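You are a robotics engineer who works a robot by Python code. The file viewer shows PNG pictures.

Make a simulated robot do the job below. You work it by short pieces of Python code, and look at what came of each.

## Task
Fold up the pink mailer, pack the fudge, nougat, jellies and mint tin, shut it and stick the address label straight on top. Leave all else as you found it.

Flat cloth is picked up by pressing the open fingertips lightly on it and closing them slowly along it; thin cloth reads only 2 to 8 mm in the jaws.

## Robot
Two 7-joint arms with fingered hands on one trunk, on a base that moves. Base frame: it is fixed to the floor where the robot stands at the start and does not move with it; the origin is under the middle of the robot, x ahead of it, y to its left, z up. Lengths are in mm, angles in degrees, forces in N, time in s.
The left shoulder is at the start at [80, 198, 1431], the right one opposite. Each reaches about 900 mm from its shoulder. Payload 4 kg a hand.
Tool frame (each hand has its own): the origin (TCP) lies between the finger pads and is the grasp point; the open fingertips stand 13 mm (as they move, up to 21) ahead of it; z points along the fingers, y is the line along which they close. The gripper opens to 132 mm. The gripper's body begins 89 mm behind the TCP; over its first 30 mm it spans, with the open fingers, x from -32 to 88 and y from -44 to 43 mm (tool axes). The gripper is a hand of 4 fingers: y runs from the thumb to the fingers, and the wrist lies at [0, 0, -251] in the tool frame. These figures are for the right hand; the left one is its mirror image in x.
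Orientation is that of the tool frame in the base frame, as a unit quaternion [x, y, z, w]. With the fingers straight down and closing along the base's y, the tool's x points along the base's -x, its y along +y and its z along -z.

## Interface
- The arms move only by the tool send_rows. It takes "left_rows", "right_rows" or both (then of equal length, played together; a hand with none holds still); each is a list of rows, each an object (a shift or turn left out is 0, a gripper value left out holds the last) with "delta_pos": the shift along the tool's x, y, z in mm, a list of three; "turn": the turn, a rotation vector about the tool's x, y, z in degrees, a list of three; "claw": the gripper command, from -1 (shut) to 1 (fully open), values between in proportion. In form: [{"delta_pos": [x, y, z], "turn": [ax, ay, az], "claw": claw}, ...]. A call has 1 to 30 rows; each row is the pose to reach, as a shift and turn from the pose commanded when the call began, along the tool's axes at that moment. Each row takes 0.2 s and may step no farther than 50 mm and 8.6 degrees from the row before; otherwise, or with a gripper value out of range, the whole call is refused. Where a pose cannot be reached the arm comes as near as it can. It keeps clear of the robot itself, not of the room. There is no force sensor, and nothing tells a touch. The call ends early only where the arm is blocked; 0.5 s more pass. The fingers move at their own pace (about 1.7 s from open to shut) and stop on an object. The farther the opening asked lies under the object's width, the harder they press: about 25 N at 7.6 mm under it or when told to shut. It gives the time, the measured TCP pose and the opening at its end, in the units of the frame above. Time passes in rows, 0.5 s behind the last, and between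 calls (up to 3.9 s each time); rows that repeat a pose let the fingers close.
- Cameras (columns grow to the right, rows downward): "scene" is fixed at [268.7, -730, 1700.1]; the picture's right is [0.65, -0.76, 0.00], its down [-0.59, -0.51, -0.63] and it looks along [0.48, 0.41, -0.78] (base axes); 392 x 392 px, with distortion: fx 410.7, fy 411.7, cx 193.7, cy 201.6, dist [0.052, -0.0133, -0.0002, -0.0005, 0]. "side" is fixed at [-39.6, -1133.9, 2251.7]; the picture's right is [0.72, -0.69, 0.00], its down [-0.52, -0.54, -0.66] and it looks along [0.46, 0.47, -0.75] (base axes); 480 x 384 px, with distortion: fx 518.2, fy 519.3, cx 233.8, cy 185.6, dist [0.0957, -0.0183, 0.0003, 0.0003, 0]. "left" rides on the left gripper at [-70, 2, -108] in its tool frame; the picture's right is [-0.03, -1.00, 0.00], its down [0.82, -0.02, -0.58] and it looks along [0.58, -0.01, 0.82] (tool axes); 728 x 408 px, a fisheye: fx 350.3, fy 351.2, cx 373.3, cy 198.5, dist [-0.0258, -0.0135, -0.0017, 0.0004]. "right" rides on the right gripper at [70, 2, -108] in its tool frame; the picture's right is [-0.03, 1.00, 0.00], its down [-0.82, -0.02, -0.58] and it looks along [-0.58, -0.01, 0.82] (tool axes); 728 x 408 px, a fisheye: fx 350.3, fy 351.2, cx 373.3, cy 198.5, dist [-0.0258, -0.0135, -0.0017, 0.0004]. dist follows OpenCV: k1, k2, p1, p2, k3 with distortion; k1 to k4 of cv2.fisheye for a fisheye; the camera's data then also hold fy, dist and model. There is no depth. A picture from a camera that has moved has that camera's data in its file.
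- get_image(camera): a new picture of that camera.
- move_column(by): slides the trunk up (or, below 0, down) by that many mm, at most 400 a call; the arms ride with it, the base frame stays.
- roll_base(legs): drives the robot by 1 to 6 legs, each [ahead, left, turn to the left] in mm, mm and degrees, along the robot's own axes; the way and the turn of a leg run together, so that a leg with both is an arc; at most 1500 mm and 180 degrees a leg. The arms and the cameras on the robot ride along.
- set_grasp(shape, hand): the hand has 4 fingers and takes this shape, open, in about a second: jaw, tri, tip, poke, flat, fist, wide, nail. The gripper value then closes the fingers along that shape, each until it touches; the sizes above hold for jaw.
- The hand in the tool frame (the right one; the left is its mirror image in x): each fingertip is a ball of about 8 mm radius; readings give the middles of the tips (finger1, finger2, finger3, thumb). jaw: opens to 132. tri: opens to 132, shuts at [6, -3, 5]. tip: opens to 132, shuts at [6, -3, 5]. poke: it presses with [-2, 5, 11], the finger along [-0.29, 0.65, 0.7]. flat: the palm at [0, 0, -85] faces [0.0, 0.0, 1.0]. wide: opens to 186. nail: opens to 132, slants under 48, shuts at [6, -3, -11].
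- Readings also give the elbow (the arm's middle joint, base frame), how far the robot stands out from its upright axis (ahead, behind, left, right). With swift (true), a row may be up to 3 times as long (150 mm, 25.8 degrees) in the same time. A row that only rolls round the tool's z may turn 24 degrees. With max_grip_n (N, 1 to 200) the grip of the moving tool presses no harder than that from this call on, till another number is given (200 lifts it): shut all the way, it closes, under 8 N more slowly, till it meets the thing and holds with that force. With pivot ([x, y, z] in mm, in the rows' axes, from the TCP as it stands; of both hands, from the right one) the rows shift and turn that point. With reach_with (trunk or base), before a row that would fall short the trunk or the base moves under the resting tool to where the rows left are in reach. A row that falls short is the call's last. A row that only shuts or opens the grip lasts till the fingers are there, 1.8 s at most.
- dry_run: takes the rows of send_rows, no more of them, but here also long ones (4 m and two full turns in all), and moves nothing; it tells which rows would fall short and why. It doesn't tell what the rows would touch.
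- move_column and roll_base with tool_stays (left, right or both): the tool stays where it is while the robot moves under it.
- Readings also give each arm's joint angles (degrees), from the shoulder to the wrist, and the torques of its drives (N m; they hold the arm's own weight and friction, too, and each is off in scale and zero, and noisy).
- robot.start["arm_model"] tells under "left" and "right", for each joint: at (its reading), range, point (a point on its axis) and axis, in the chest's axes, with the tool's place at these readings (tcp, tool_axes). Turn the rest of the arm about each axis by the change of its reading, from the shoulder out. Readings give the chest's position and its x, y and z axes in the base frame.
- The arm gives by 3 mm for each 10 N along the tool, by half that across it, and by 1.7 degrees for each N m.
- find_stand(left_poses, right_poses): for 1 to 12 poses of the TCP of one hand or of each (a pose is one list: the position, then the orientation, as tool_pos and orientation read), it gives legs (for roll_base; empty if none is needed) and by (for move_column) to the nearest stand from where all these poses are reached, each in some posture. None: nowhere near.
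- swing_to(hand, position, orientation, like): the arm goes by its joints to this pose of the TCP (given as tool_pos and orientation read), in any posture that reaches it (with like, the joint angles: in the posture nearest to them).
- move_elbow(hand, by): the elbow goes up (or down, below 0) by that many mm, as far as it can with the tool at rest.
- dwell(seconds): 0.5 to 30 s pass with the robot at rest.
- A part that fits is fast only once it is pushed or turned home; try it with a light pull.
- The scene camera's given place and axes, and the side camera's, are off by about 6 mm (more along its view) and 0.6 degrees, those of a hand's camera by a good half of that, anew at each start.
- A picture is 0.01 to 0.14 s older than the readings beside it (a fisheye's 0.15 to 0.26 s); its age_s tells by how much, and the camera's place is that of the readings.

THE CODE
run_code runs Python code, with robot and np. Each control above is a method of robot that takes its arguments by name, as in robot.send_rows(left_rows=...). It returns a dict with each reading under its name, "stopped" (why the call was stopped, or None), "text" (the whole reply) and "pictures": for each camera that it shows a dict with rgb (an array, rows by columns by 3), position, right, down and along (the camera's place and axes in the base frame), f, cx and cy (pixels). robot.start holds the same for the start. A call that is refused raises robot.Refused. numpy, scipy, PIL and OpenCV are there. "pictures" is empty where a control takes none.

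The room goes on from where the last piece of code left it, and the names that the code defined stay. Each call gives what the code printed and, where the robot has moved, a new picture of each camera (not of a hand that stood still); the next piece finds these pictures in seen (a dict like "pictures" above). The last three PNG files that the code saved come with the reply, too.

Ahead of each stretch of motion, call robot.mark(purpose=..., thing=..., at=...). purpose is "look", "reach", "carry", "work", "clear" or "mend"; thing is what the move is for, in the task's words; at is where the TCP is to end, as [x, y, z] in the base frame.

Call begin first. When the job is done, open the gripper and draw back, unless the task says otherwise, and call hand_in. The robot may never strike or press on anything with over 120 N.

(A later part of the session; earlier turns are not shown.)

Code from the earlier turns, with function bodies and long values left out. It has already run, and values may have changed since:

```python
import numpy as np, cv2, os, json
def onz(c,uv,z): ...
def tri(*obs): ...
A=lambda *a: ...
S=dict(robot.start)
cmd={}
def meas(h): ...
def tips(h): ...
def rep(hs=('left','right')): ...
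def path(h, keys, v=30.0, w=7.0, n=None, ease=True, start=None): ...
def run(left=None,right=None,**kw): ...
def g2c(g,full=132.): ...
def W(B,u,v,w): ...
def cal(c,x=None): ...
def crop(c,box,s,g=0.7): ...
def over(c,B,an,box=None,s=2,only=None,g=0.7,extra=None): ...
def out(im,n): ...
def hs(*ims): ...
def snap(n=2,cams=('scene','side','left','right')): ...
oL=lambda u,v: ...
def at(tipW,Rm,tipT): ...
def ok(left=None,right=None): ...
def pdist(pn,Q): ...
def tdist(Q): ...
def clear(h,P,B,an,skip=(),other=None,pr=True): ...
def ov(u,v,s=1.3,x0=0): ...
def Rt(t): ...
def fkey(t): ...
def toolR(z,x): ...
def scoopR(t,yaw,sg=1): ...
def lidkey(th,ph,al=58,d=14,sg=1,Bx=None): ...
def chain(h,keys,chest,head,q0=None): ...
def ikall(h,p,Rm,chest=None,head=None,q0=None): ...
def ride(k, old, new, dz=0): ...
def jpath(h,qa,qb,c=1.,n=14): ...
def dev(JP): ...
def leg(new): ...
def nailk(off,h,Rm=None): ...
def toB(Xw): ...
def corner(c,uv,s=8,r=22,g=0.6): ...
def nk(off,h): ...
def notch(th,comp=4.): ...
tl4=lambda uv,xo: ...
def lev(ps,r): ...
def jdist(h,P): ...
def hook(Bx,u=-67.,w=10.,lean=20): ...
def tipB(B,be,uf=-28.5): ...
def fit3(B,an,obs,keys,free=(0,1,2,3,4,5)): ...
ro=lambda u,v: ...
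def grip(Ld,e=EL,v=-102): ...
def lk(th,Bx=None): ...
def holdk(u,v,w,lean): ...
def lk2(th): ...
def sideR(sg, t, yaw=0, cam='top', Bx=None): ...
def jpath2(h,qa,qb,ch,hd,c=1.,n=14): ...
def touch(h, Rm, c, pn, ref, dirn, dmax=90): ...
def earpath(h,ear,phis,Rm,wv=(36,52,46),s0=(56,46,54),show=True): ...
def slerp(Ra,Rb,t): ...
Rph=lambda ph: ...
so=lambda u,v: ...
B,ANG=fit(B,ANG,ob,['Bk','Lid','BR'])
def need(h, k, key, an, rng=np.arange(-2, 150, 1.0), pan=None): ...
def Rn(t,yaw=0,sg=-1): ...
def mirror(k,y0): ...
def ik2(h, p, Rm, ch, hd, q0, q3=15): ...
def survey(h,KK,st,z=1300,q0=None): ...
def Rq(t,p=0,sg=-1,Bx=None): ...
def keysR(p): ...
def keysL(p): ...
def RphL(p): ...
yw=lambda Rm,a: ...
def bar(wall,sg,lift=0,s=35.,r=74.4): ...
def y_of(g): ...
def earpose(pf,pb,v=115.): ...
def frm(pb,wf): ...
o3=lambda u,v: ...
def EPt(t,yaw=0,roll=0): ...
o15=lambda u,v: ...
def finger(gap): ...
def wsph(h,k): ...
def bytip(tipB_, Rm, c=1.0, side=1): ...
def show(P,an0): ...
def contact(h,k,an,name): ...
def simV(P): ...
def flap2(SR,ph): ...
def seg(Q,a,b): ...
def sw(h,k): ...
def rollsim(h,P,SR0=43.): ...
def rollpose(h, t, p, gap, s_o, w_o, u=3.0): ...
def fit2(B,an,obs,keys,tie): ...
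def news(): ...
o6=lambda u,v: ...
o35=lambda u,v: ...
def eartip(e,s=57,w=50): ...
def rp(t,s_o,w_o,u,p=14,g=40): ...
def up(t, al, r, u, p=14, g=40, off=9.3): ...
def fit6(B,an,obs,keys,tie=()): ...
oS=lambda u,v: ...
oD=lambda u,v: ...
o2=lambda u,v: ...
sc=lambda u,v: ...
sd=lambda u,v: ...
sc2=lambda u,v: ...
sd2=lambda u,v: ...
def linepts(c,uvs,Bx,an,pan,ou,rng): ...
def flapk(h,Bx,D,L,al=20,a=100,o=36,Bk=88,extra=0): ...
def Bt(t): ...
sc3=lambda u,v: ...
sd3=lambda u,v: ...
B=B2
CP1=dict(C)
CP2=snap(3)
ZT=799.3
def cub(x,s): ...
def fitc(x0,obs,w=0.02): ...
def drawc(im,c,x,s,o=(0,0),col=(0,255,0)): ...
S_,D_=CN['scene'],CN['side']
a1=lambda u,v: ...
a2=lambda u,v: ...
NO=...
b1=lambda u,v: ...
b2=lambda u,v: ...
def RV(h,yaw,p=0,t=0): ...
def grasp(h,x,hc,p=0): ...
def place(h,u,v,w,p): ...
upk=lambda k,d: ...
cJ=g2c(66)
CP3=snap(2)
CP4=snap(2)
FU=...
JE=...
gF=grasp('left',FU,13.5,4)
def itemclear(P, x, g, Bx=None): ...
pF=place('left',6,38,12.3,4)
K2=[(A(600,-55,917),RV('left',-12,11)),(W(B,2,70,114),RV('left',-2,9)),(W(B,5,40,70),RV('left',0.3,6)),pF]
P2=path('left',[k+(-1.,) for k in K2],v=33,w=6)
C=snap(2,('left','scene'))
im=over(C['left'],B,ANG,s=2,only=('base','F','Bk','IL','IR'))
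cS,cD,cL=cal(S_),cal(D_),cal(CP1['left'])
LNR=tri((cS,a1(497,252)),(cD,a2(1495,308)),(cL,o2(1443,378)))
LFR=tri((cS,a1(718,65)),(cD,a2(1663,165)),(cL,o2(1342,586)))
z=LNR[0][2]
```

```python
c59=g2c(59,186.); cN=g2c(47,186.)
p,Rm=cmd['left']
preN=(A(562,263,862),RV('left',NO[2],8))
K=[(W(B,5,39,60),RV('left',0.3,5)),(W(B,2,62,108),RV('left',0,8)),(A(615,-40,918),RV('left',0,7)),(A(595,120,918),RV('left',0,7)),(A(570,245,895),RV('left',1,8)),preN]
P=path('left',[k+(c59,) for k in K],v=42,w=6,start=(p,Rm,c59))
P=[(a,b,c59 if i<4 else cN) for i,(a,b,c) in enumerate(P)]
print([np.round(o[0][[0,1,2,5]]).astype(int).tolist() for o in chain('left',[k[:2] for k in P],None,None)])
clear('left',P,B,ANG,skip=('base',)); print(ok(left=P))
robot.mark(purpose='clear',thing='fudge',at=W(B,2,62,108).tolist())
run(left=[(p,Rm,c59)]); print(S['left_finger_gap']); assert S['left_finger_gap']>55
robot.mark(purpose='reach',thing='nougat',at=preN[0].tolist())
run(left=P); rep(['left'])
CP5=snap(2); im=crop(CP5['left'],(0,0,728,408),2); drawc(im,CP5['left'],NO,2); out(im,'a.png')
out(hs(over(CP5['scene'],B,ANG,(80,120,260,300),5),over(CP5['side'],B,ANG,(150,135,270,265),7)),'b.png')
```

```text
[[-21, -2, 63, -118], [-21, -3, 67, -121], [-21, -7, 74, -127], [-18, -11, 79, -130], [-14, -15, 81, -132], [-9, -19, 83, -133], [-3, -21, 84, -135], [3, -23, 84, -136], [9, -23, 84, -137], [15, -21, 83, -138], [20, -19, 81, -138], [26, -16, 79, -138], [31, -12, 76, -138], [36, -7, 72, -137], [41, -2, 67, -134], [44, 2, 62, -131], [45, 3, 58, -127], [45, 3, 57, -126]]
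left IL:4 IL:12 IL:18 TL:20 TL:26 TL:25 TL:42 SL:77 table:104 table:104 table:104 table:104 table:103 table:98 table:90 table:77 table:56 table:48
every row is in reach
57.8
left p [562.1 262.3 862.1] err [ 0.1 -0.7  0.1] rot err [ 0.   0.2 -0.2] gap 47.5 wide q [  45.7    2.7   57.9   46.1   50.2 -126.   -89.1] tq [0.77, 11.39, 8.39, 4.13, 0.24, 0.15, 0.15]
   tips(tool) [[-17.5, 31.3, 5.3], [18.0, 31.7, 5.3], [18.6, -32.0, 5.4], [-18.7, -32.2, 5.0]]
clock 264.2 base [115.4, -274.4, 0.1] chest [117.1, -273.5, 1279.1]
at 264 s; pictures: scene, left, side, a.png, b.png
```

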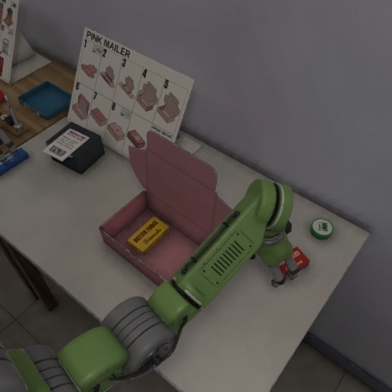

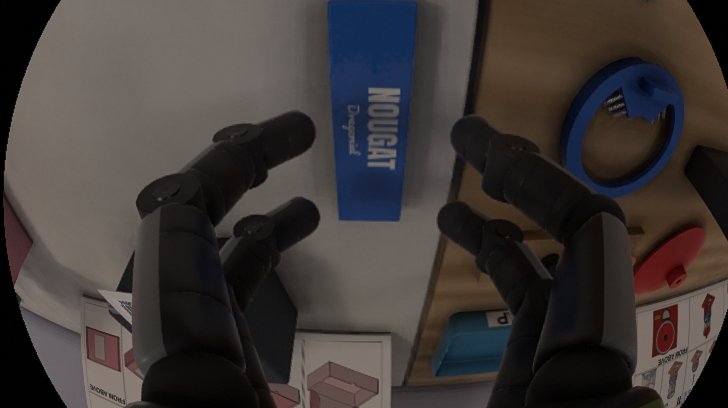

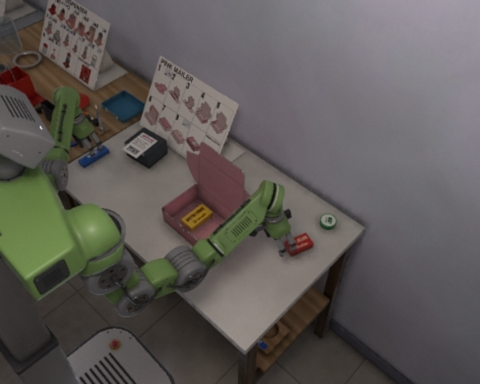

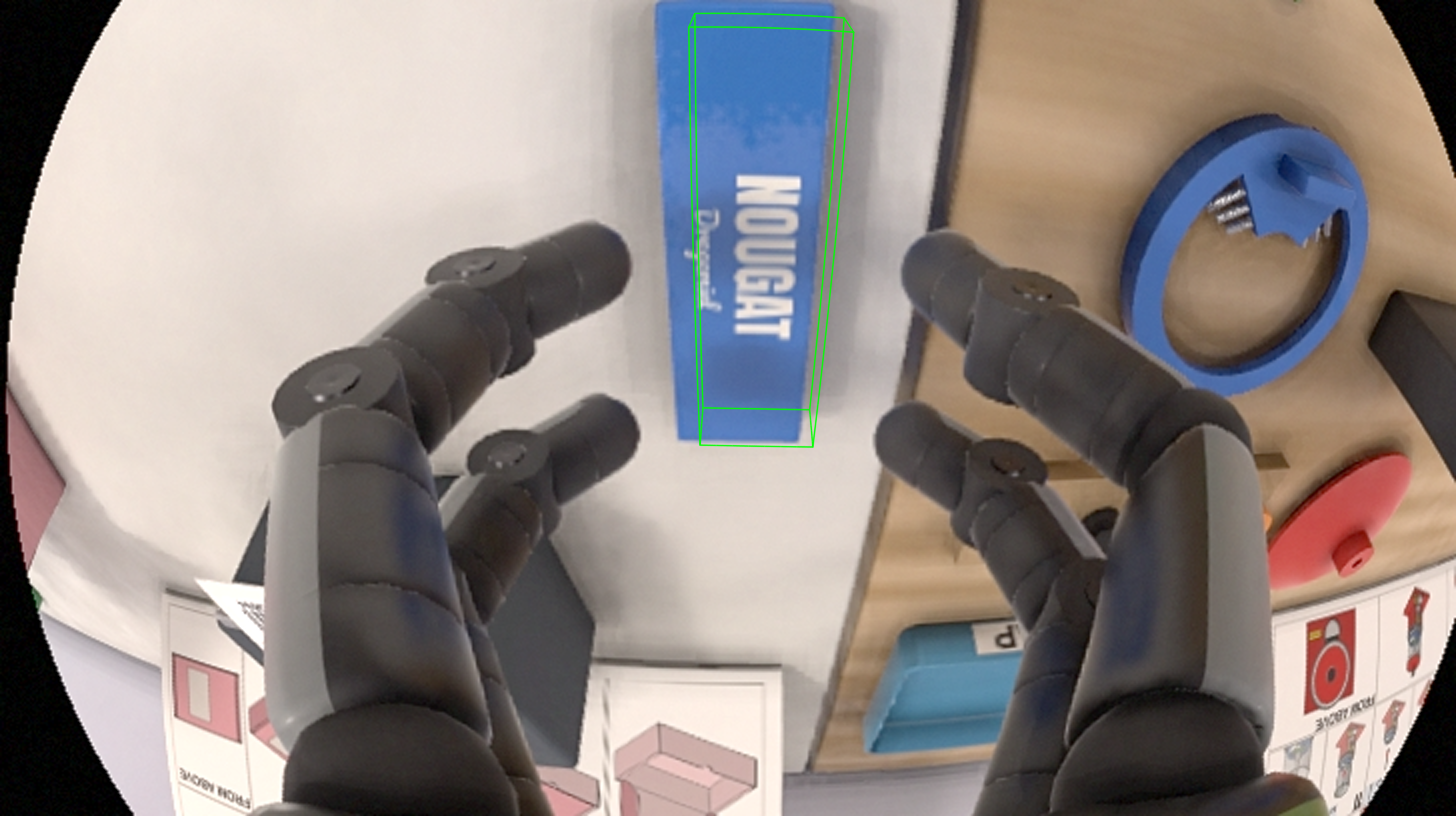

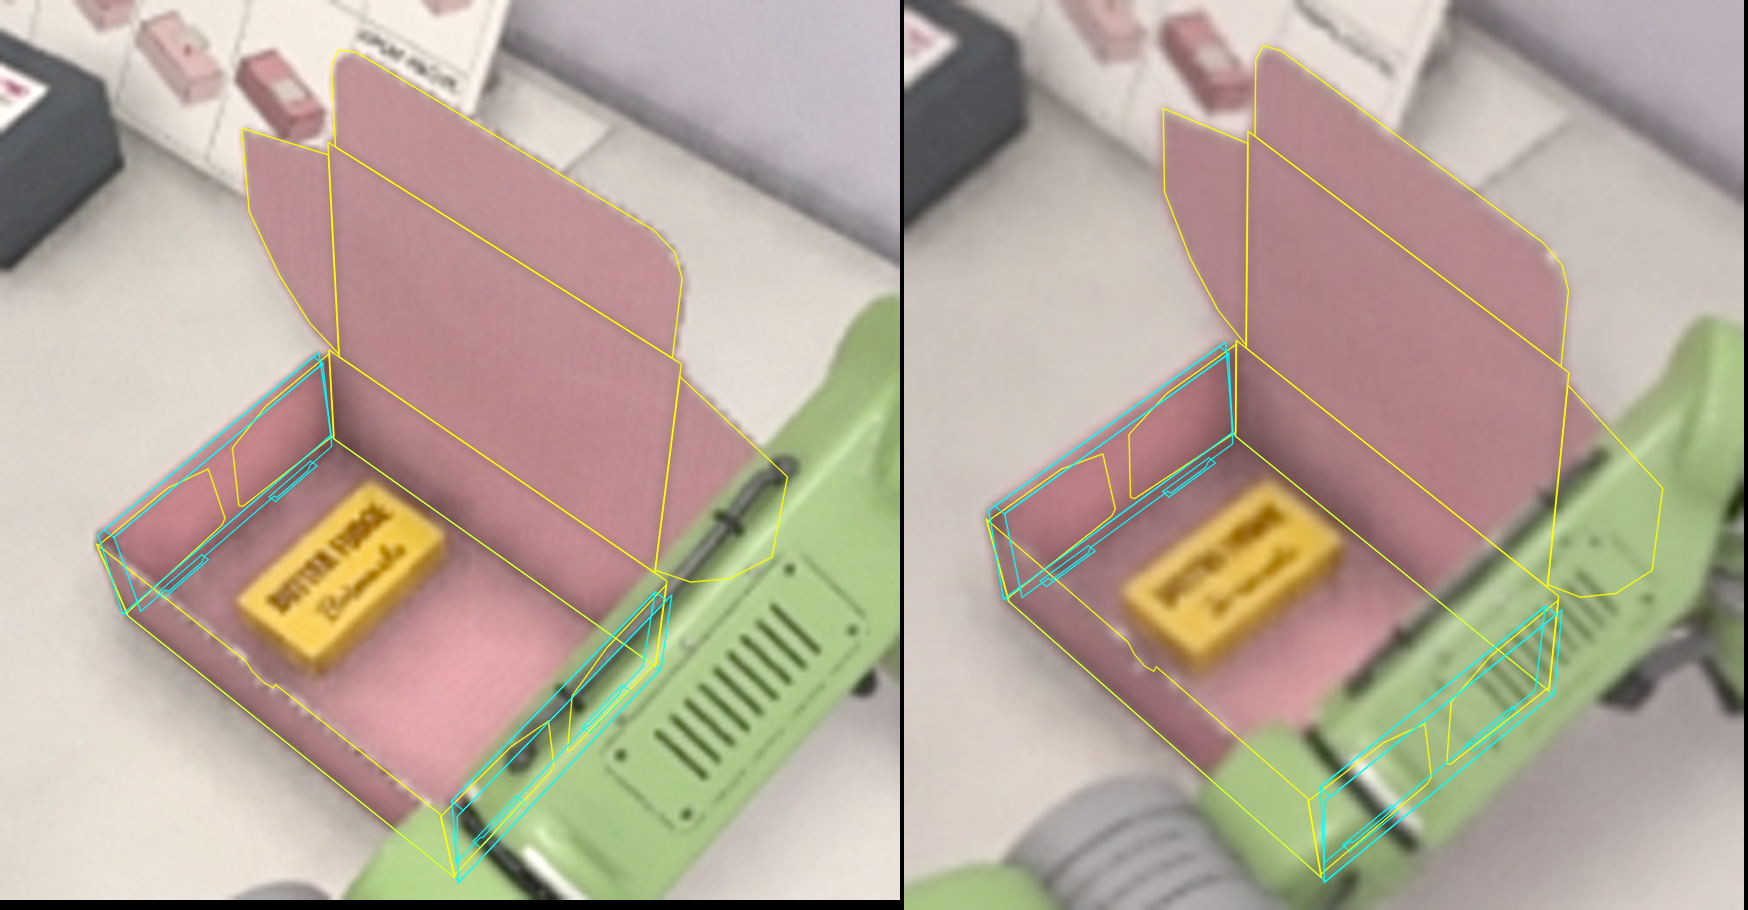

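```python
c=CP5['left']
NO=fitc(NO,[(c,o2(656,6),(-1,-1,1)),(c,o2(834,9),(-1,1,1)),(c,o2(678,440),(1,-1,1)),(c,o2(800,441),(1,1,1))],w=np.array([.1,.1,.1,.1,.1,1]))
NO[0]+=2
gN=grasp('left',NO,11.5,0.5)
P1=path('left',[(gN[0]+A(-1,0.5,18),RV('left',NO[2],2),cN),gN+(cN,)],v=14,w=4); print(ok(left=P1))
robot.mark(purpose='reach',thing='nougat',at=gN[0].tolist())
run(left=P1+[gN+(-1.,)],max_grip_n=15); rep(['left']); print(tips('left'))
C=snap(2,('left',)); im=crop(C['left'],(0,0,728,408),2); drawc(im,C['left'],NO,2); out(im,'a.png')
```

```text
[564.8 258.7   1.3 120.3  35.2  15.9] [0.1 0.1 0.3 0.3]
every row is in reach
left p [566.5 259.7 818.2] err [-0.2  1.   2.4] rot err [ 0.1 -0.2 -0.1] gap 31.3 wide q [  42.4    9.8   49.2   40.1   42.4 -121.8  -89.3] tq [0.82, 12.99, 8.48, 4.28, 0.21, -0.11, 0.11]
   tips(tool) [[-18.1, 23.3, 4.7], [17.8, 23.2, 5.1], [18.0, -22.7, 4.7], [-18.0, -21.7, 5.1]]
clock 267.5 base [115.4, -274.4, 0.1] chest [117.3, -273.3, 1279.1]
[[548.9 236.1 813.2]
 [584.8 236.9 813.3]
 [584.1 282.8 813.8]
 [548.1 281.  812.9]]
at 268 s; pictures: scene, left, side, a.png
```

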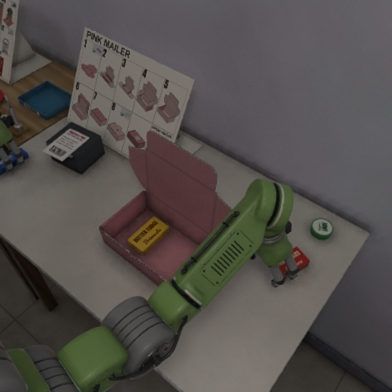

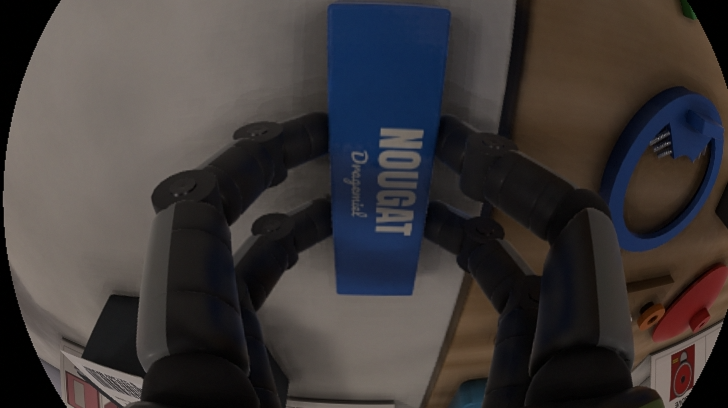

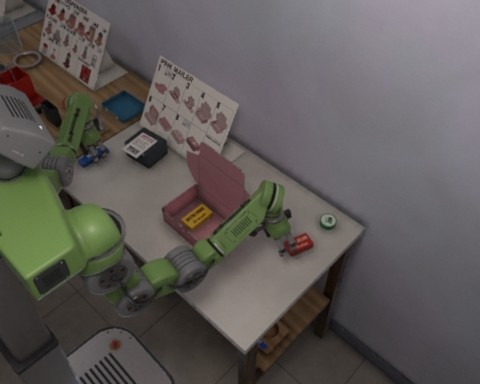

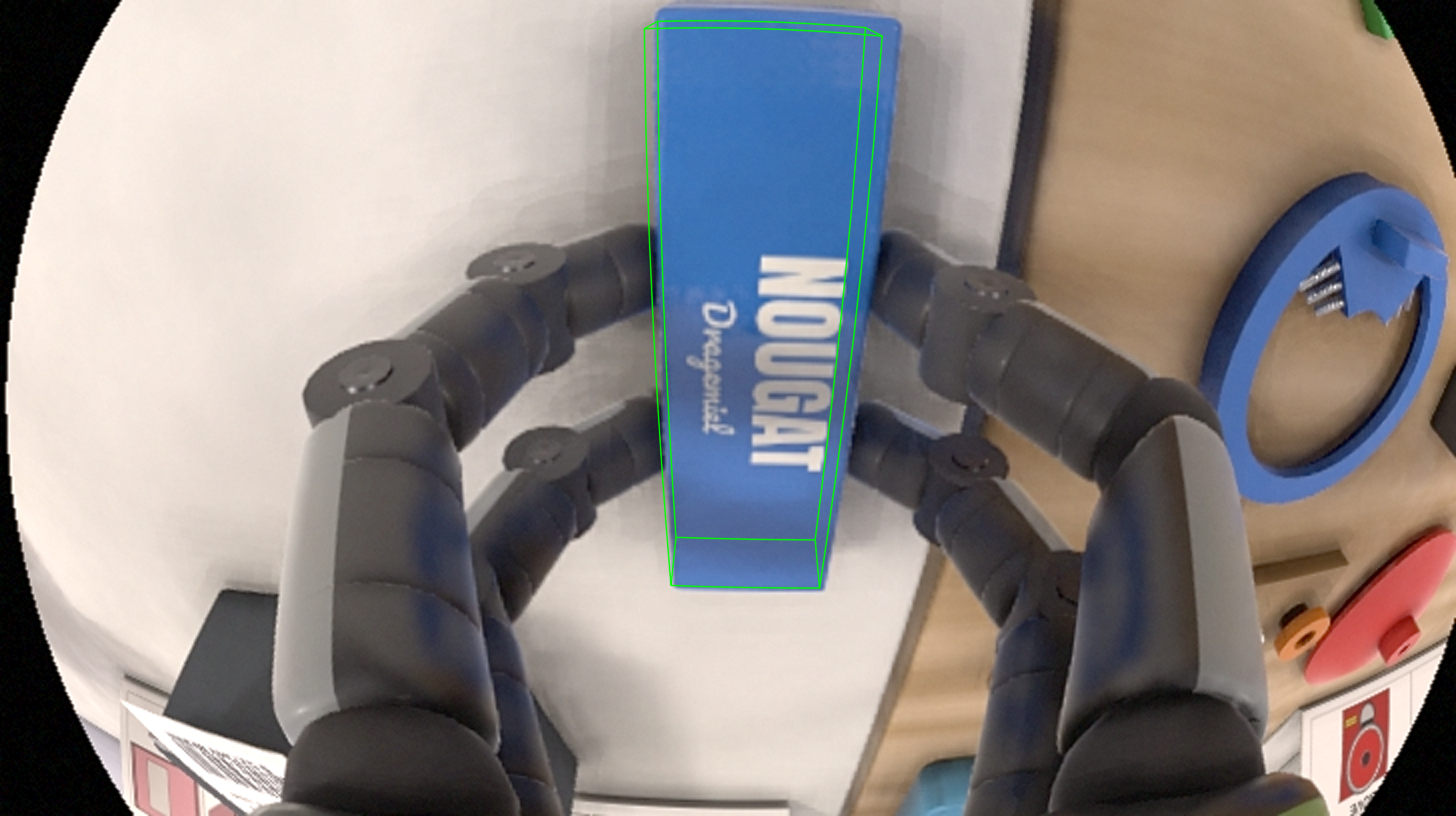

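```python
gNm=meas('left')
pN=place('left',5,38,37,0.5)
K=[(gN[0]+A(0,0,40),RV('left',1,3)),(A(578,215,912),RV('left',1,6)),(A(598,100,922),RV('left',0,7)),(A(618,-40,922),RV('left',0,7)),(W(B,3,62,118),RV('left',0,6)),(W(B,5,40,78),RV('left',0.3,2.5)),pN]
P=path('left',[k+(-1.,) for k in K],v=38,w=6)
print([np.round(o[0][[0,1,2,5]]).astype(int).tolist() for o in chain('left',[k[:2] for k in P],None,None)])
clear('left',[(a,b,g2c(34,186.)) for a,b,c in P],B,ANG,skip=('base',)); itemclear(P,NO,gNm); print(ok(left=P))
robot.mark(purpose='carry',thing='nougat',at=pN[0].tolist())
run(left=P); rep(['left']); print(np.round(toB(tips('left')),1))
C=snap(2); out(crop(C['left'],(0,0,728,408),2),'a.png'); out(hs(crop(C['scene'],(80,160,220,300),6),crop(C['side'],(150,165,250,265),8)),'b.png')
```

```text
[[42, 9, 50, -123], [43, 7, 54, -126], [43, 5, 60, -131], [40, 0, 68, -135], [37, -4, 73, -137], [34, -9, 76, -138], [29, -13, 80, -138], [25, -17, 82, -138], [20, -20, 84, -138], [15, -22, 85, -137], [10, -23, 86, -137], [5, -23, 87, -136], [0, -22, 87, -135], [-5, -20, 86, -135], [-10, -17, 85, -134], [-15, -13, 84, -133], [-18, -9, 82, -132], [-20, -4, 78, -131], [-21, -1, 71, -126], [-21, 1, 68, -124], [-21, 1, 67, -123]]
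left table:11 table:31 table:62 table:91 table:101 table:105 table:107 table:108 table:108 table:108 table:108 DL:92 SL:68 TL:40 TL:31 TL:31 TL:33 IL:36 IL:30 IL:22 IL:18
DL:385/4 DL:379/24 DL:367/53 DL:338/81 DL:309/90 DL:275/94 DL:239/96 DL:203/97 DL:170/97 DL:137/97 DL:105/97 DL:75/97 DL:49/97 DL:34/97 TL:21/97 TL:20/96 Lid:20/96 Lid:17/84 Bk:14/51 Bk:13/32 Bk:12/25
every row is in reach
left p [ 645.4 -244.5  844.1] err [-0.4  0.4  0.3] rot err [ 0.2 -0.1 -0.1] gap 31.8 wide q [ -20.7   -0.2   69.6   29.9   41.7 -122.3  -27. ] tq [1.77, 11.29, 8.81, 4.31, 0.3, -0.15, 0.12]
   tips(tool) [[-18.1, 23.3, 4.7], [17.8, 23.2, 5.1], [17.9, -22.1, 4.2], [-18.0, -21.7, 5.1]]
clock 272.9 base [115.4, -274.4, 0.1] chest [117.4, -275.4, 1277.1]
[[-13.5  15.1  37.3]
 [ 22.4  15.2  37.3]
 [ 22.6  60.5  38.4]
 [-13.3  60.1  37.1]]
at 273 s; pictures: scene, left, side, a.png, b.png
```

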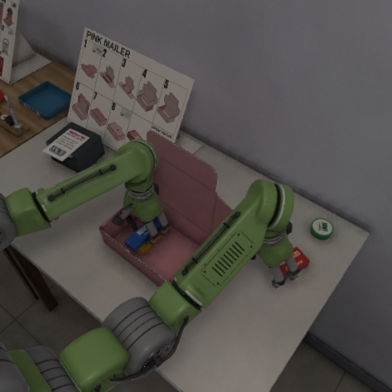

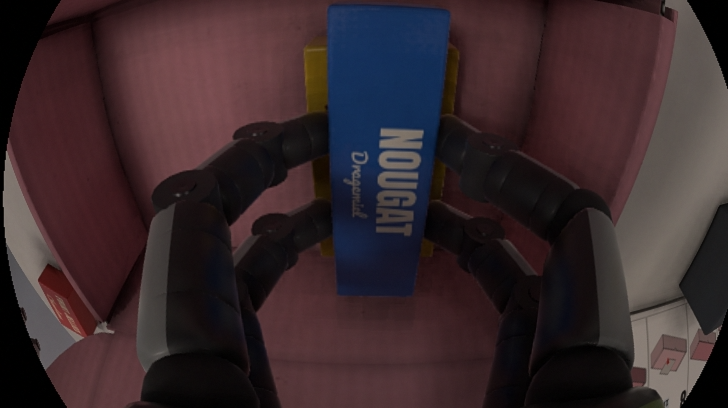

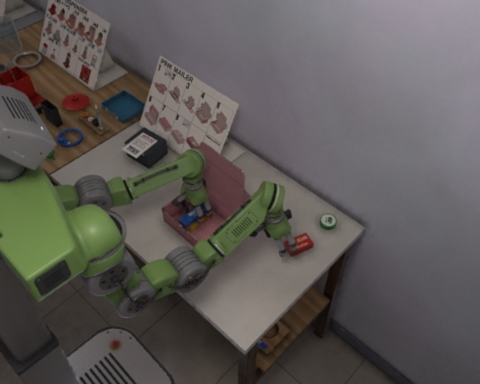

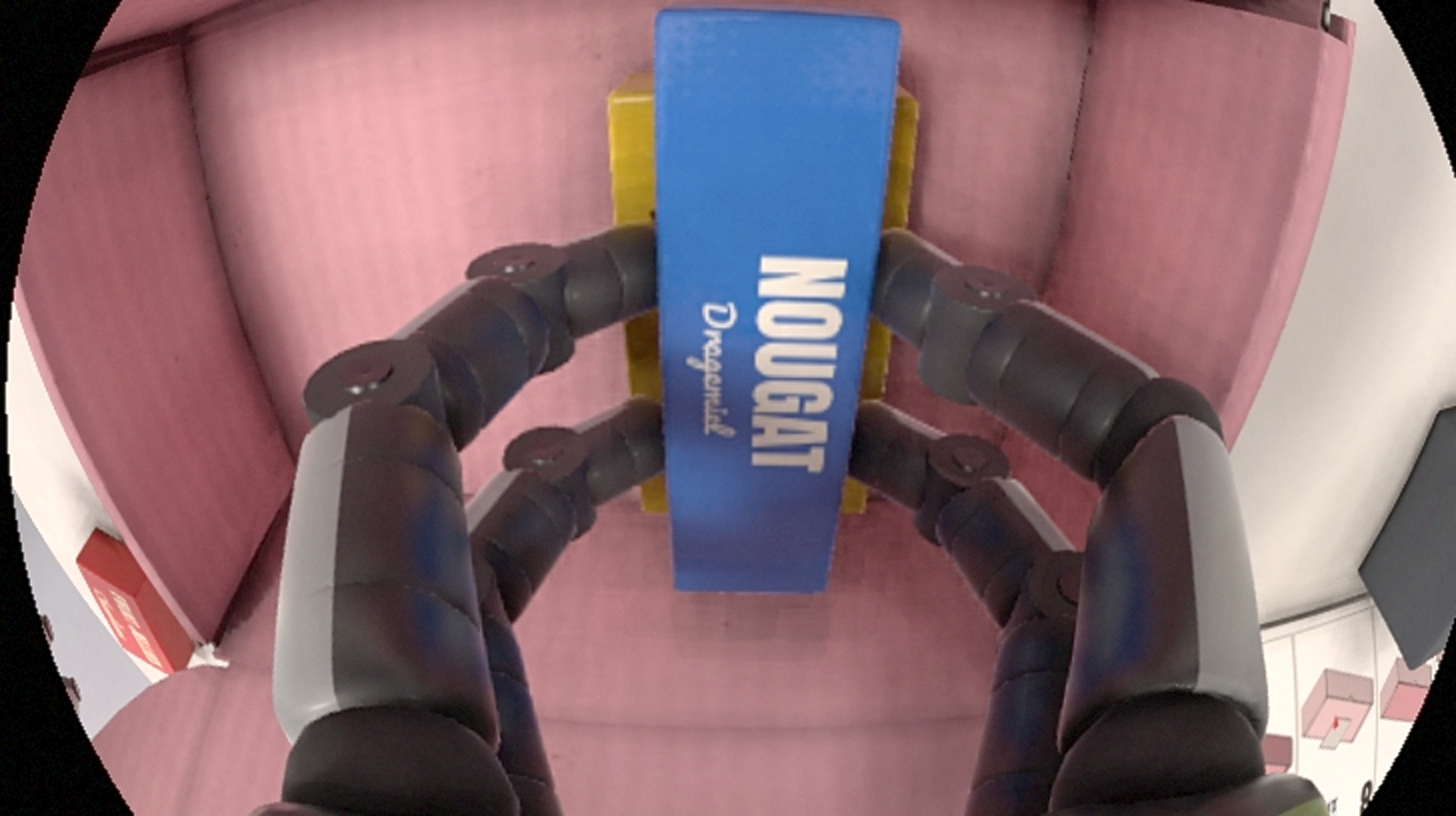

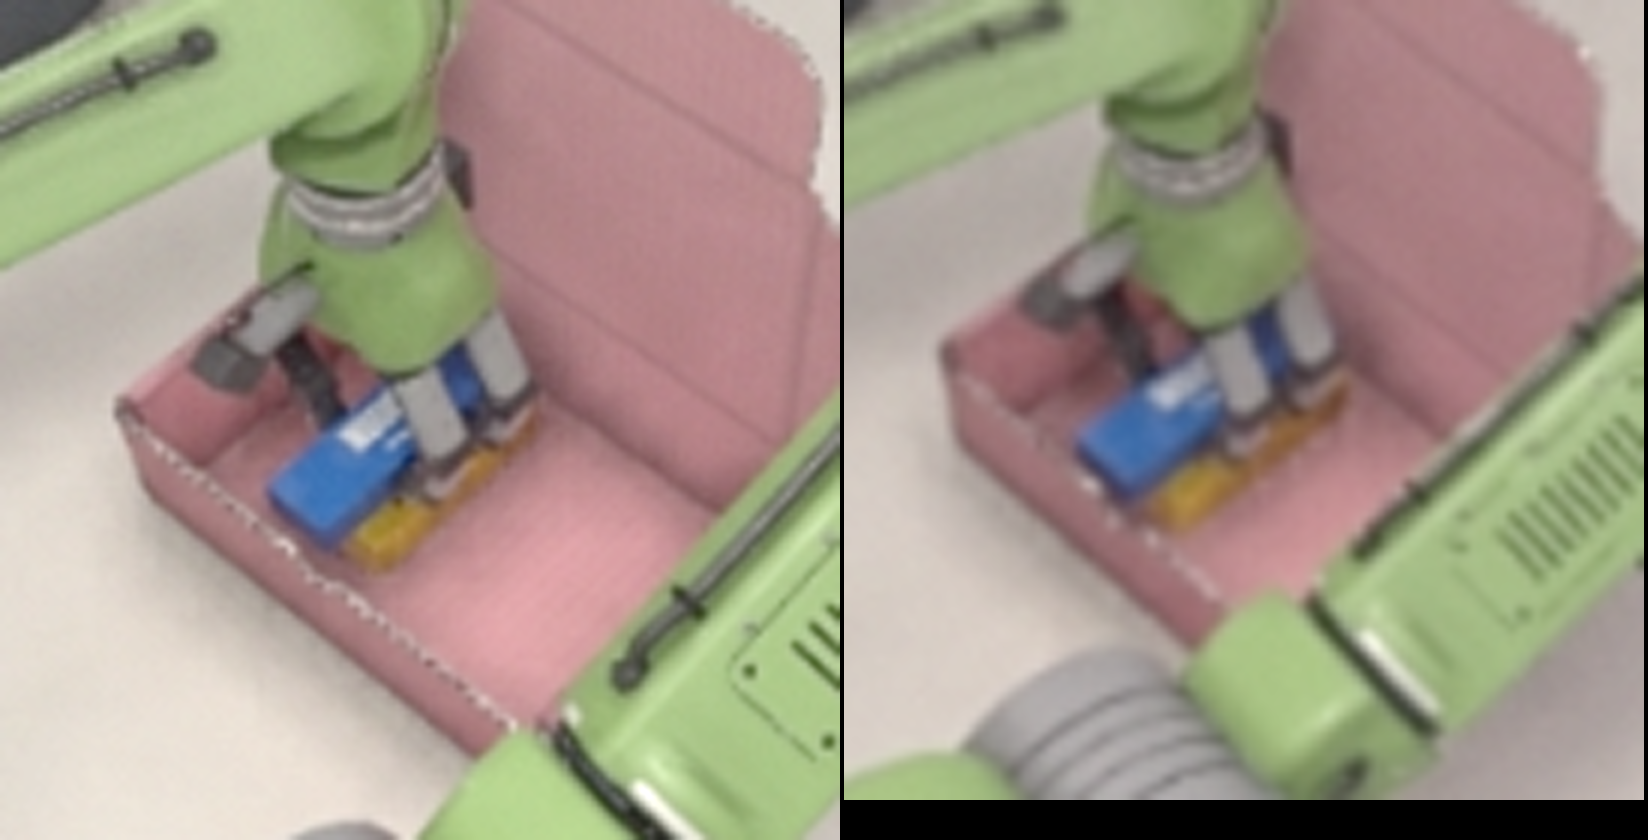

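```python
c=CP4['right']
for H in(19,21,23): print(H,onz(cal(c),o2(849,566),ZT+H),onz(cal(CP3['right']),o2(853,662),ZT+H))
print(onz(cal(c),o2(843,505),ZT), np.linalg.norm(onz(cal(c),o2(794,560),ZT+20)-onz(cal(c),o2(902,552),ZT+20)))
MI=A(964,-574.5,0,58,58,21)
gJ=grasp('right',JE,13,6)
def gm(p,yaw=-8): RM=RV('right',yaw,p); return (at(A(MI[0],MI[1],ZT+11),RM,(18,0,5)),RM)
def pm_(p,u=2): RM=RV('right',0,p); return (at(W(B,u,-42,34.5),RM,(18,0,5)),RM)
pJ=place('right',4,-42,13,6)
q0=np.array(S['right_joint angles'])
for st,z,pp in(((115,-274,0),1200,47),((115,-274,0),1170,45),((185,-285,0),1277,35),((160,-285,0),1230,37)):
    print(st,z)
    survey('right',[('gJ',)+gJ,('pJ up',pJ[0]+A(0,0,105),RV('right',0,14)),('pJ',)+pJ,('gM',)+gm(pp),('pM up',)+upk(pm_(pp),80),('pM',)+pm_(pp)],st,z,q0)
```

```text
19 [ 969.7 -573.4  818.3] [ 970.5 -573.7  818.3]
21 [ 966.1 -572.8  820.3] [ 965.4 -572.8  820.3]
23 [ 962.5 -572.2  822.3] [ 960.2 -571.9  822.3]
[ 940.1 -568.5  799.3] 55.58677603821318
(115, -274, 0) 1200
   r gJ [   8   52   15   30   35 -111  -44] 
   r pJ up [ -20   -2   67   65   67 -162    0] 
   r pJ [ -19   13   27   83   70 -162    0] 
   r gM [  8  54  14  15  10 -42 -79] 
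   r pM up [ -28    3   15  124   22 -122  -31] 
   r pM [ -28   -6   15  117   11 -100  -37] 
(115, -274, 0) 1170
   r gJ [   8   53   15   34   39 -118  -40] 
   r pJ up [ -20   -3   79   55   67 -162    0] 
   r pJ [ -19    6   47   70   70 -162    0] 
   r gM [  8  54  15  21  13 -52 -76] 
   r pM up [ -27    9   15  125   31 -136  -25] 
   r pM [ -27   -1   15  120   17 -112  -34] 
(185, -285, 0) 1277
   r gJ [   8   31   15   55   38 -117  -41] 
   r pJ up [ -26  -10   46   94   66 -162    5] 
   r pJ [ -24    4   15   98   56 -145   -9] 
   r gM [  7  42  15  28  15 -58 -74] 
   r pM up [ -32   -5   15  124   28 -129  -20] 
   r pM [ -32  -13   15  115   16 -105  -28] 
(160, -285, 0) 1230
   r gJ [   8   38   15   52   41 -122  -38] 
   r pJ up [ -24  -11   66   76   66 -162    3] 
   r pJ [ -22    9   19   95   70 -162    3] 
   r gM [  7  47  15  27  16 -61 -73] 
   r pM up [ -31    2   15  124   34 -139  -18] 
   r pM [ -31   -7   15  118   19 -113  -28]
at 273 s; pictures: none, as the robot has not moved
```

```python
c46=g2c(47,186.)
p,Rm=cmd['left']
park=(A(640,-45,1005),RV('left',0,20))
KL=[(W(B,4,39,80),RV('left',0.3,2)),(W(B,0,80,130),RV('left',0,10)),park]
PL=path('left',[k+(c46,) for k in KL],n=11,start=(p,Rm,c46))
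gJ=grasp('right',JE,13.5,10)
KR=[(gJ[0]+A(-22,7,55),RV('right',JE[2],11),cJ),(gJ[0]+A(-2,0.5,20),gJ[1],cJ),gJ+(cJ,)]
PR=path('right',KR,n=11)
print([np.round(o[0][[0,1,2,5]]).astype(int).tolist() for o in chain('left',[k[:2] for k in PL],None,None)])
clear('left',PL,B,ANG,skip=('base',)); clear('right',PR,B,ANG); print(ok(left=PL,right=PR))
robot.mark(purpose='clear',thing='nougat',at=park[0].tolist())
run(left=[(p,Rm,c46)]); print(S['left_finger_gap']); assert S['left_finger_gap']>41
robot.mark(purpose='reach',thing='jellies',at=gJ[0].tolist())
run(left=PL,right=PR); rep(); print(tips('right'))
C=snap(2); im=crop(C['right'],(0,0,728,408),2); drawc(im,C['right'],JE,2); out(im,'a.png'); out(hs(crop(C['scene'],(80,160,220,300),6),crop(C['side'],(150,165,250,265),8)),'b.png')
```

```text
[[-21, 0, 70, -123], [-21, -1, 74, -126], [-21, -6, 80, -128], [-18, -13, 85, -130], [-16, -17, 88, -131], [-13, -21, 91, -132], [-9, -23, 93, -133], [-5, -25, 94, -134], [0, -27, 94, -134], [4, -27, 94, -134], [5, -27, 94, -134]]
left IL:17 IL:27 IL:29 TL:34 TL:52 DL:62 DL:64 DL:65 DL:66 DL:71 DL:75
right DR:26 DR:28 DR:35 DR:45 DR:53 table:56 table:45 table:31 table:17 table:6 table:3
every row is in reach
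46.8
left p [ 638.6  -43.9 1006. ] err [-1.4  1.1  1. ] rot err [ 0.3  0.2 -0.2] gap 46.8 wide q [   5.1  -29.1   96.4   57.6   50.2 -132.5  -46.1] tq [0.71, 7.97, 7.93, 3.64, 0.17, 0.17, 0.17]
   tips(tool) [[-18.1, 31.3, 5.5], [17.8, 30.1, 5.5], [18.1, -30.9, 4.7], [-18.1, -31.4, 5.0]]
right p [ 821.2 -566.2  818.8] err [1.1 0.  1.1] rot err [ 0.1 -0.1 -0.1] gap 65.1 jaw q [  7.9  46.   12.1  32.   27.3 -96.  -50.6] tq [0.98, 16.37, 10.76, 6.19, 0.09, 0.07, -0.14]
   tips(tool) [[18.4, 40.1, 5.2], [-17.4, 41.3, 5.6], [-17.6, -40.8, 5.5], [19.6, -41.0, 5.2]]
clock 276.7 base [115.4, -274.4, 0.1] chest [116.8, -275.7, 1277.1]
[[ 817.3 -522.7  810.5]
 [ 851.3 -532.6  816.4]
 [ 825.9 -610.7  816.4]
 [ 791.  -599.4  810.2]]
at 277 s; pictures: scene, right, left, side, a.png, b.png
```

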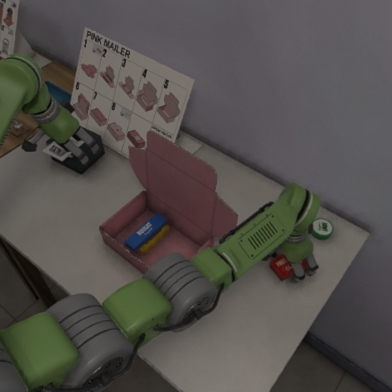

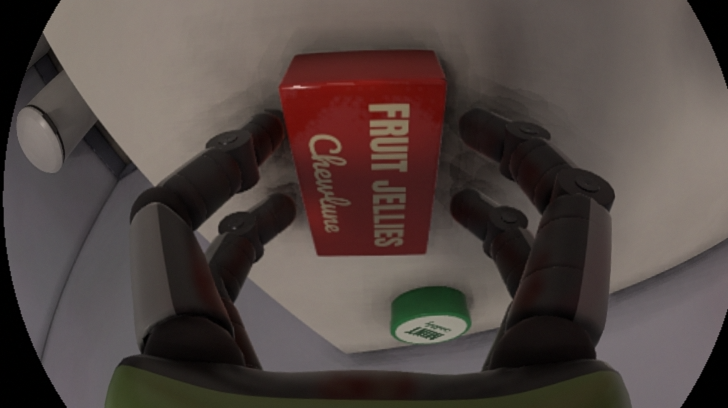

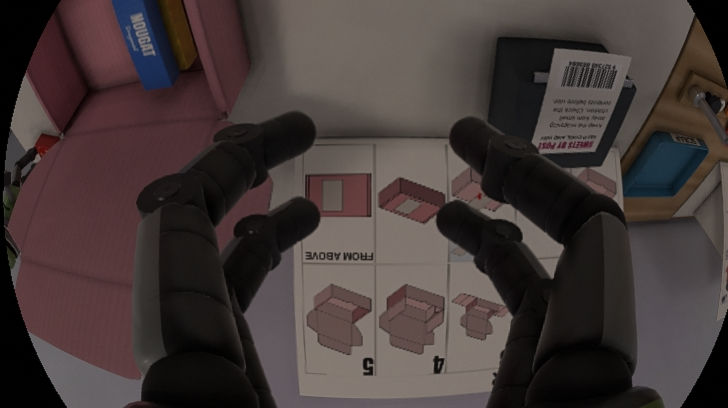

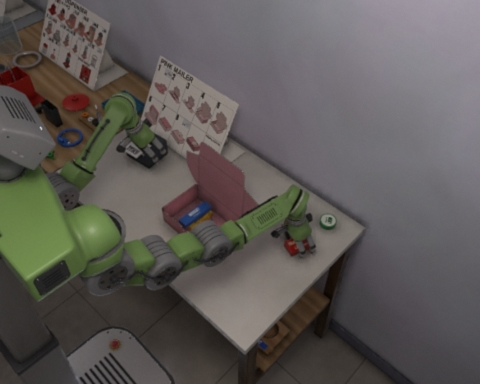

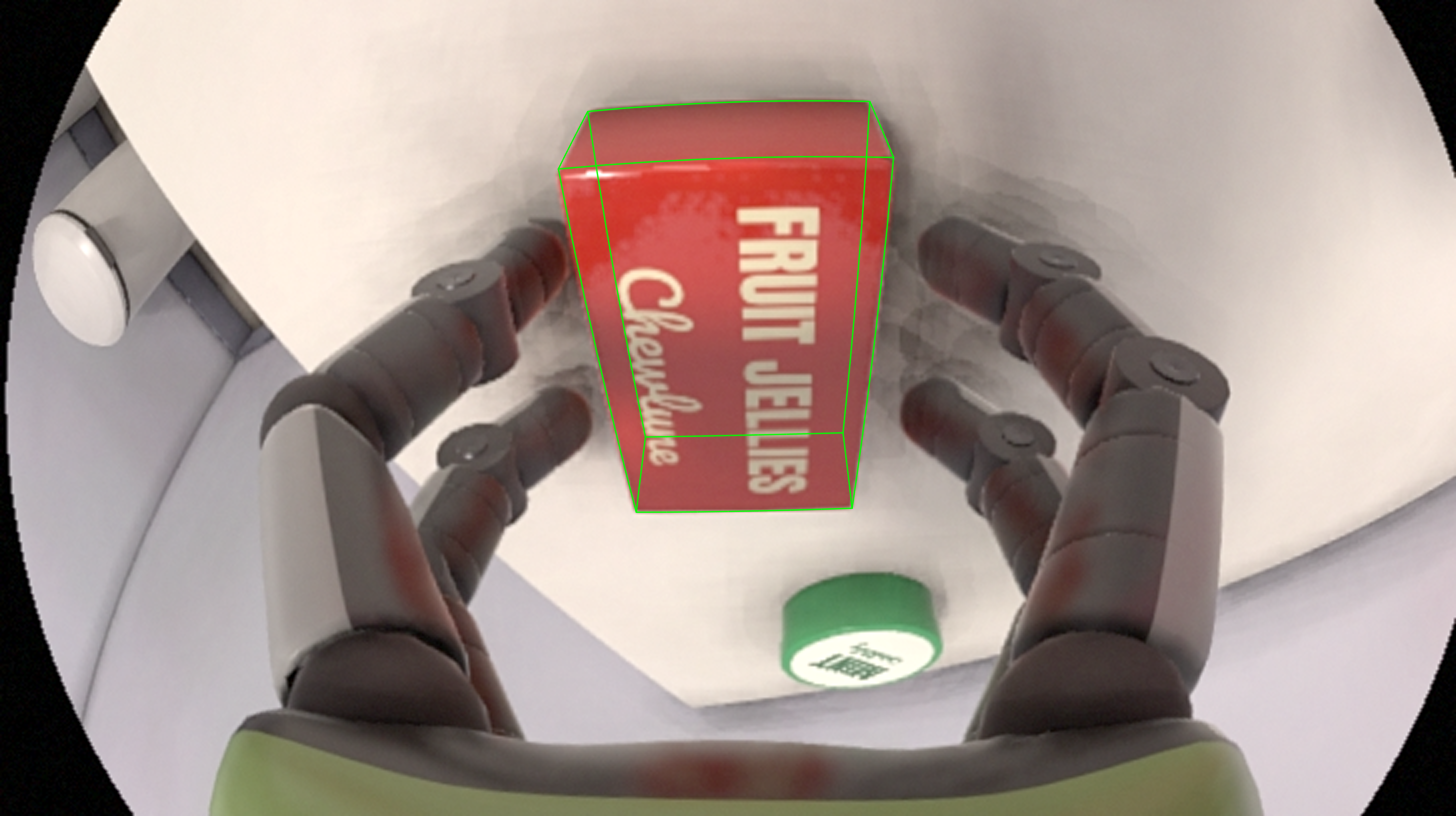

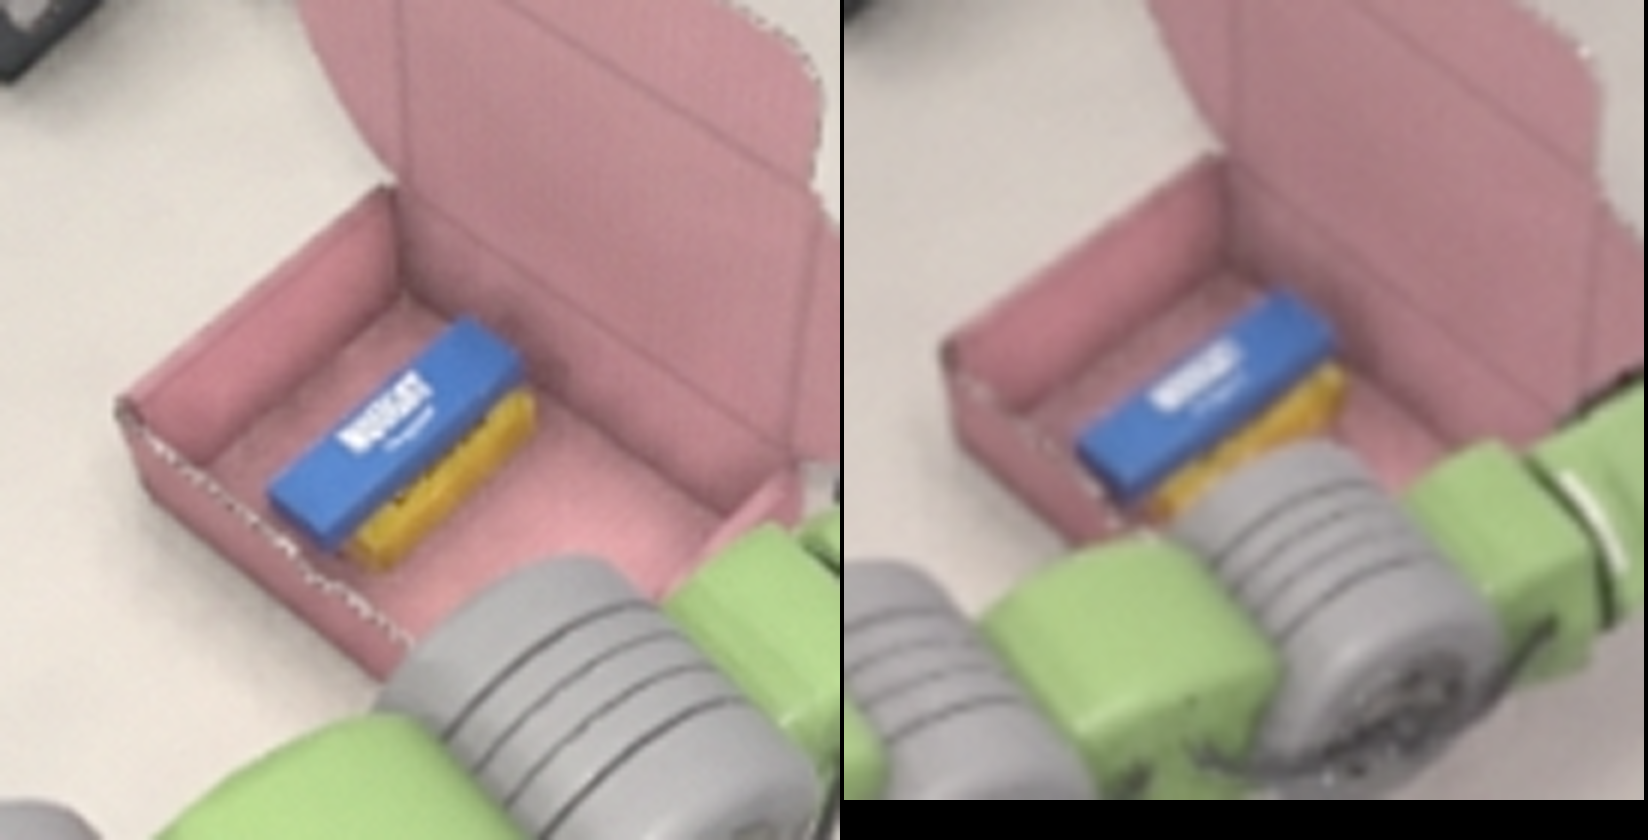

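```python
CP6=C
run(right=[gJ+(-1.,)],max_grip_n=15); rep(['right']); gJm=meas('right')
pJ=place('right',6,-41,14.3,10)
K=[(gJ[0]+A(-6,0,35),RV('right',-17,11)),(A(745,-550,895),RV('right',-14,13)),(A(655,-485,922),RV('right',-7,14)),(W(B,-6,-80,118),RV('right',0,14)),(W(B,3,-43,75),RV('right',0.3,11)),pJ]
P=path('right',[k+(-1.,) for k in K],v=38,w=6)
print([np.round(o[0][[0,1,2,5]]).astype(int).tolist() for o in chain('right',[k[:2] for k in P],None,None)])
clear('right',[(a,b,g2c(47)) for a,b,c in P],B,ANG,skip=('base',)); itemclear(P,JE,gJm); print(ok(right=P))
```

```text
right p [ 821.4 -565.8  818.6] err [1.3 0.4 0.9] rot err [ 0.1 -0.1 -0.1] gap 47.4 jaw q [  7.9  46.   12.1  32.   27.3 -95.9 -50.5] tq [0.91, 17.1, 10.41, 6.16, -0.21, -0.06, -0.1]
   tips(tool) [[17.9, 34.1, 5.8], [-18.1, 33.6, 5.8], [-18.3, -31.4, 5.5], [18.5, -31.6, 4.9]]
clock 277.8 base [115.5, -274.4, 0.1] chest [117.1, -275.5, 1277.1]
[[8, 46, 13, -97], [8, 41, 19, -103], [8, 32, 28, -112], [8, 19, 38, -122], [7, 10, 46, -129], [5, 0, 53, -135], [2, -8, 59, -139], [-1, -11, 60, -140], [-7, -13, 61, -140], [-13, -12, 62, -140], [-17, -11, 61, -140], [-20, -6, 55, -134], [-20, -4, 50, -128], [-20, -3, 46, -123], [-20, -3, 45, -122]]
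right table:11 table:33 table:56 DR:37 DR:28 DR:22 DR:40 TR:40 TR:29 TR:31 TR:26 IR:27 IR:16 IR:9 table:6
DR:135/7 DR:122/29 DR:101/51 DR:81/69 DR:71/81 DR:54/92 DR:35/99 DR:33/100 TR:23/100 TR:22/99 TR:25/96 Bk:36/66 Bk:31/33 Bk:29/10 Bk:28/2
every row is in reach
at 278 s; pictures: scene, right, side
```

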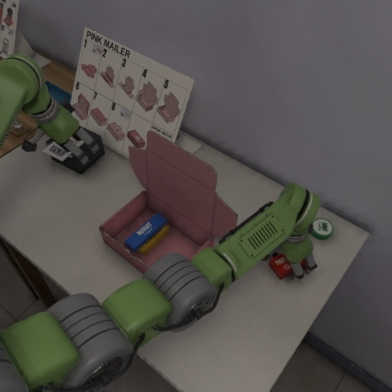

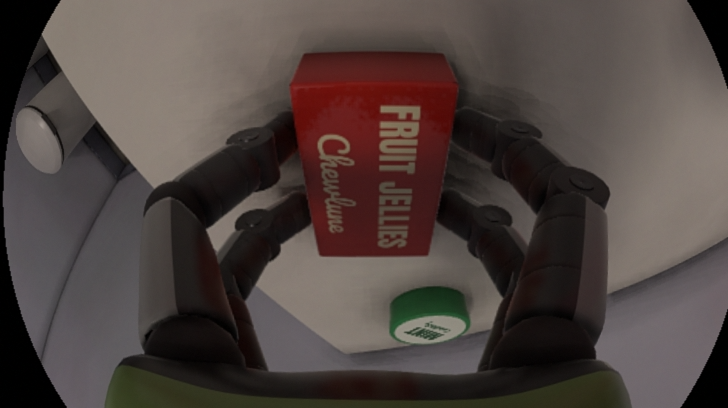

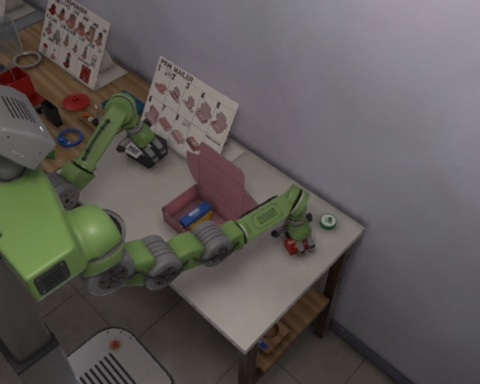

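```python
robot.mark(purpose='carry',thing='jellies',at=pJ[0].tolist())
run(right=P); rep(['right']); print(np.round(toB(tips('right')),1))
C=snap(2); out(over(C['right'],B,ANG,s=2,only=('base','F','Bk','IL','IR')),'a.png')
```

```text
right p [ 647.3 -325.4  822.9] err [ 1.  -1.5  1.9] rot err [ 0.7  0.1 -0.4] gap 45.0 jaw q [ -19.5   -4.2   48.9   62.5   38.6 -120.5  -29.9] tq [-0.64, 9.14, 8.73, 4.8, 0.68, 0.55, -0.07]
   tips(tool) [[18.4, 31.4, 5.2], [-17.7, 32.0, 5.0], [-17.4, -28.5, 5.0], [18.9, -27.6, 6.0]]
clock 281.3 base [115.4, -274.4, 0.1] chest [115.0, -276.1, 1276.3]
[[-11.  -10.9  13.2]
 [ 24.6 -10.6  19.6]
 [ 23.9 -71.1  18.8]
 [-11.7 -69.9  11.6]]
at 281 s; pictures: scene, right, side, a.png
```

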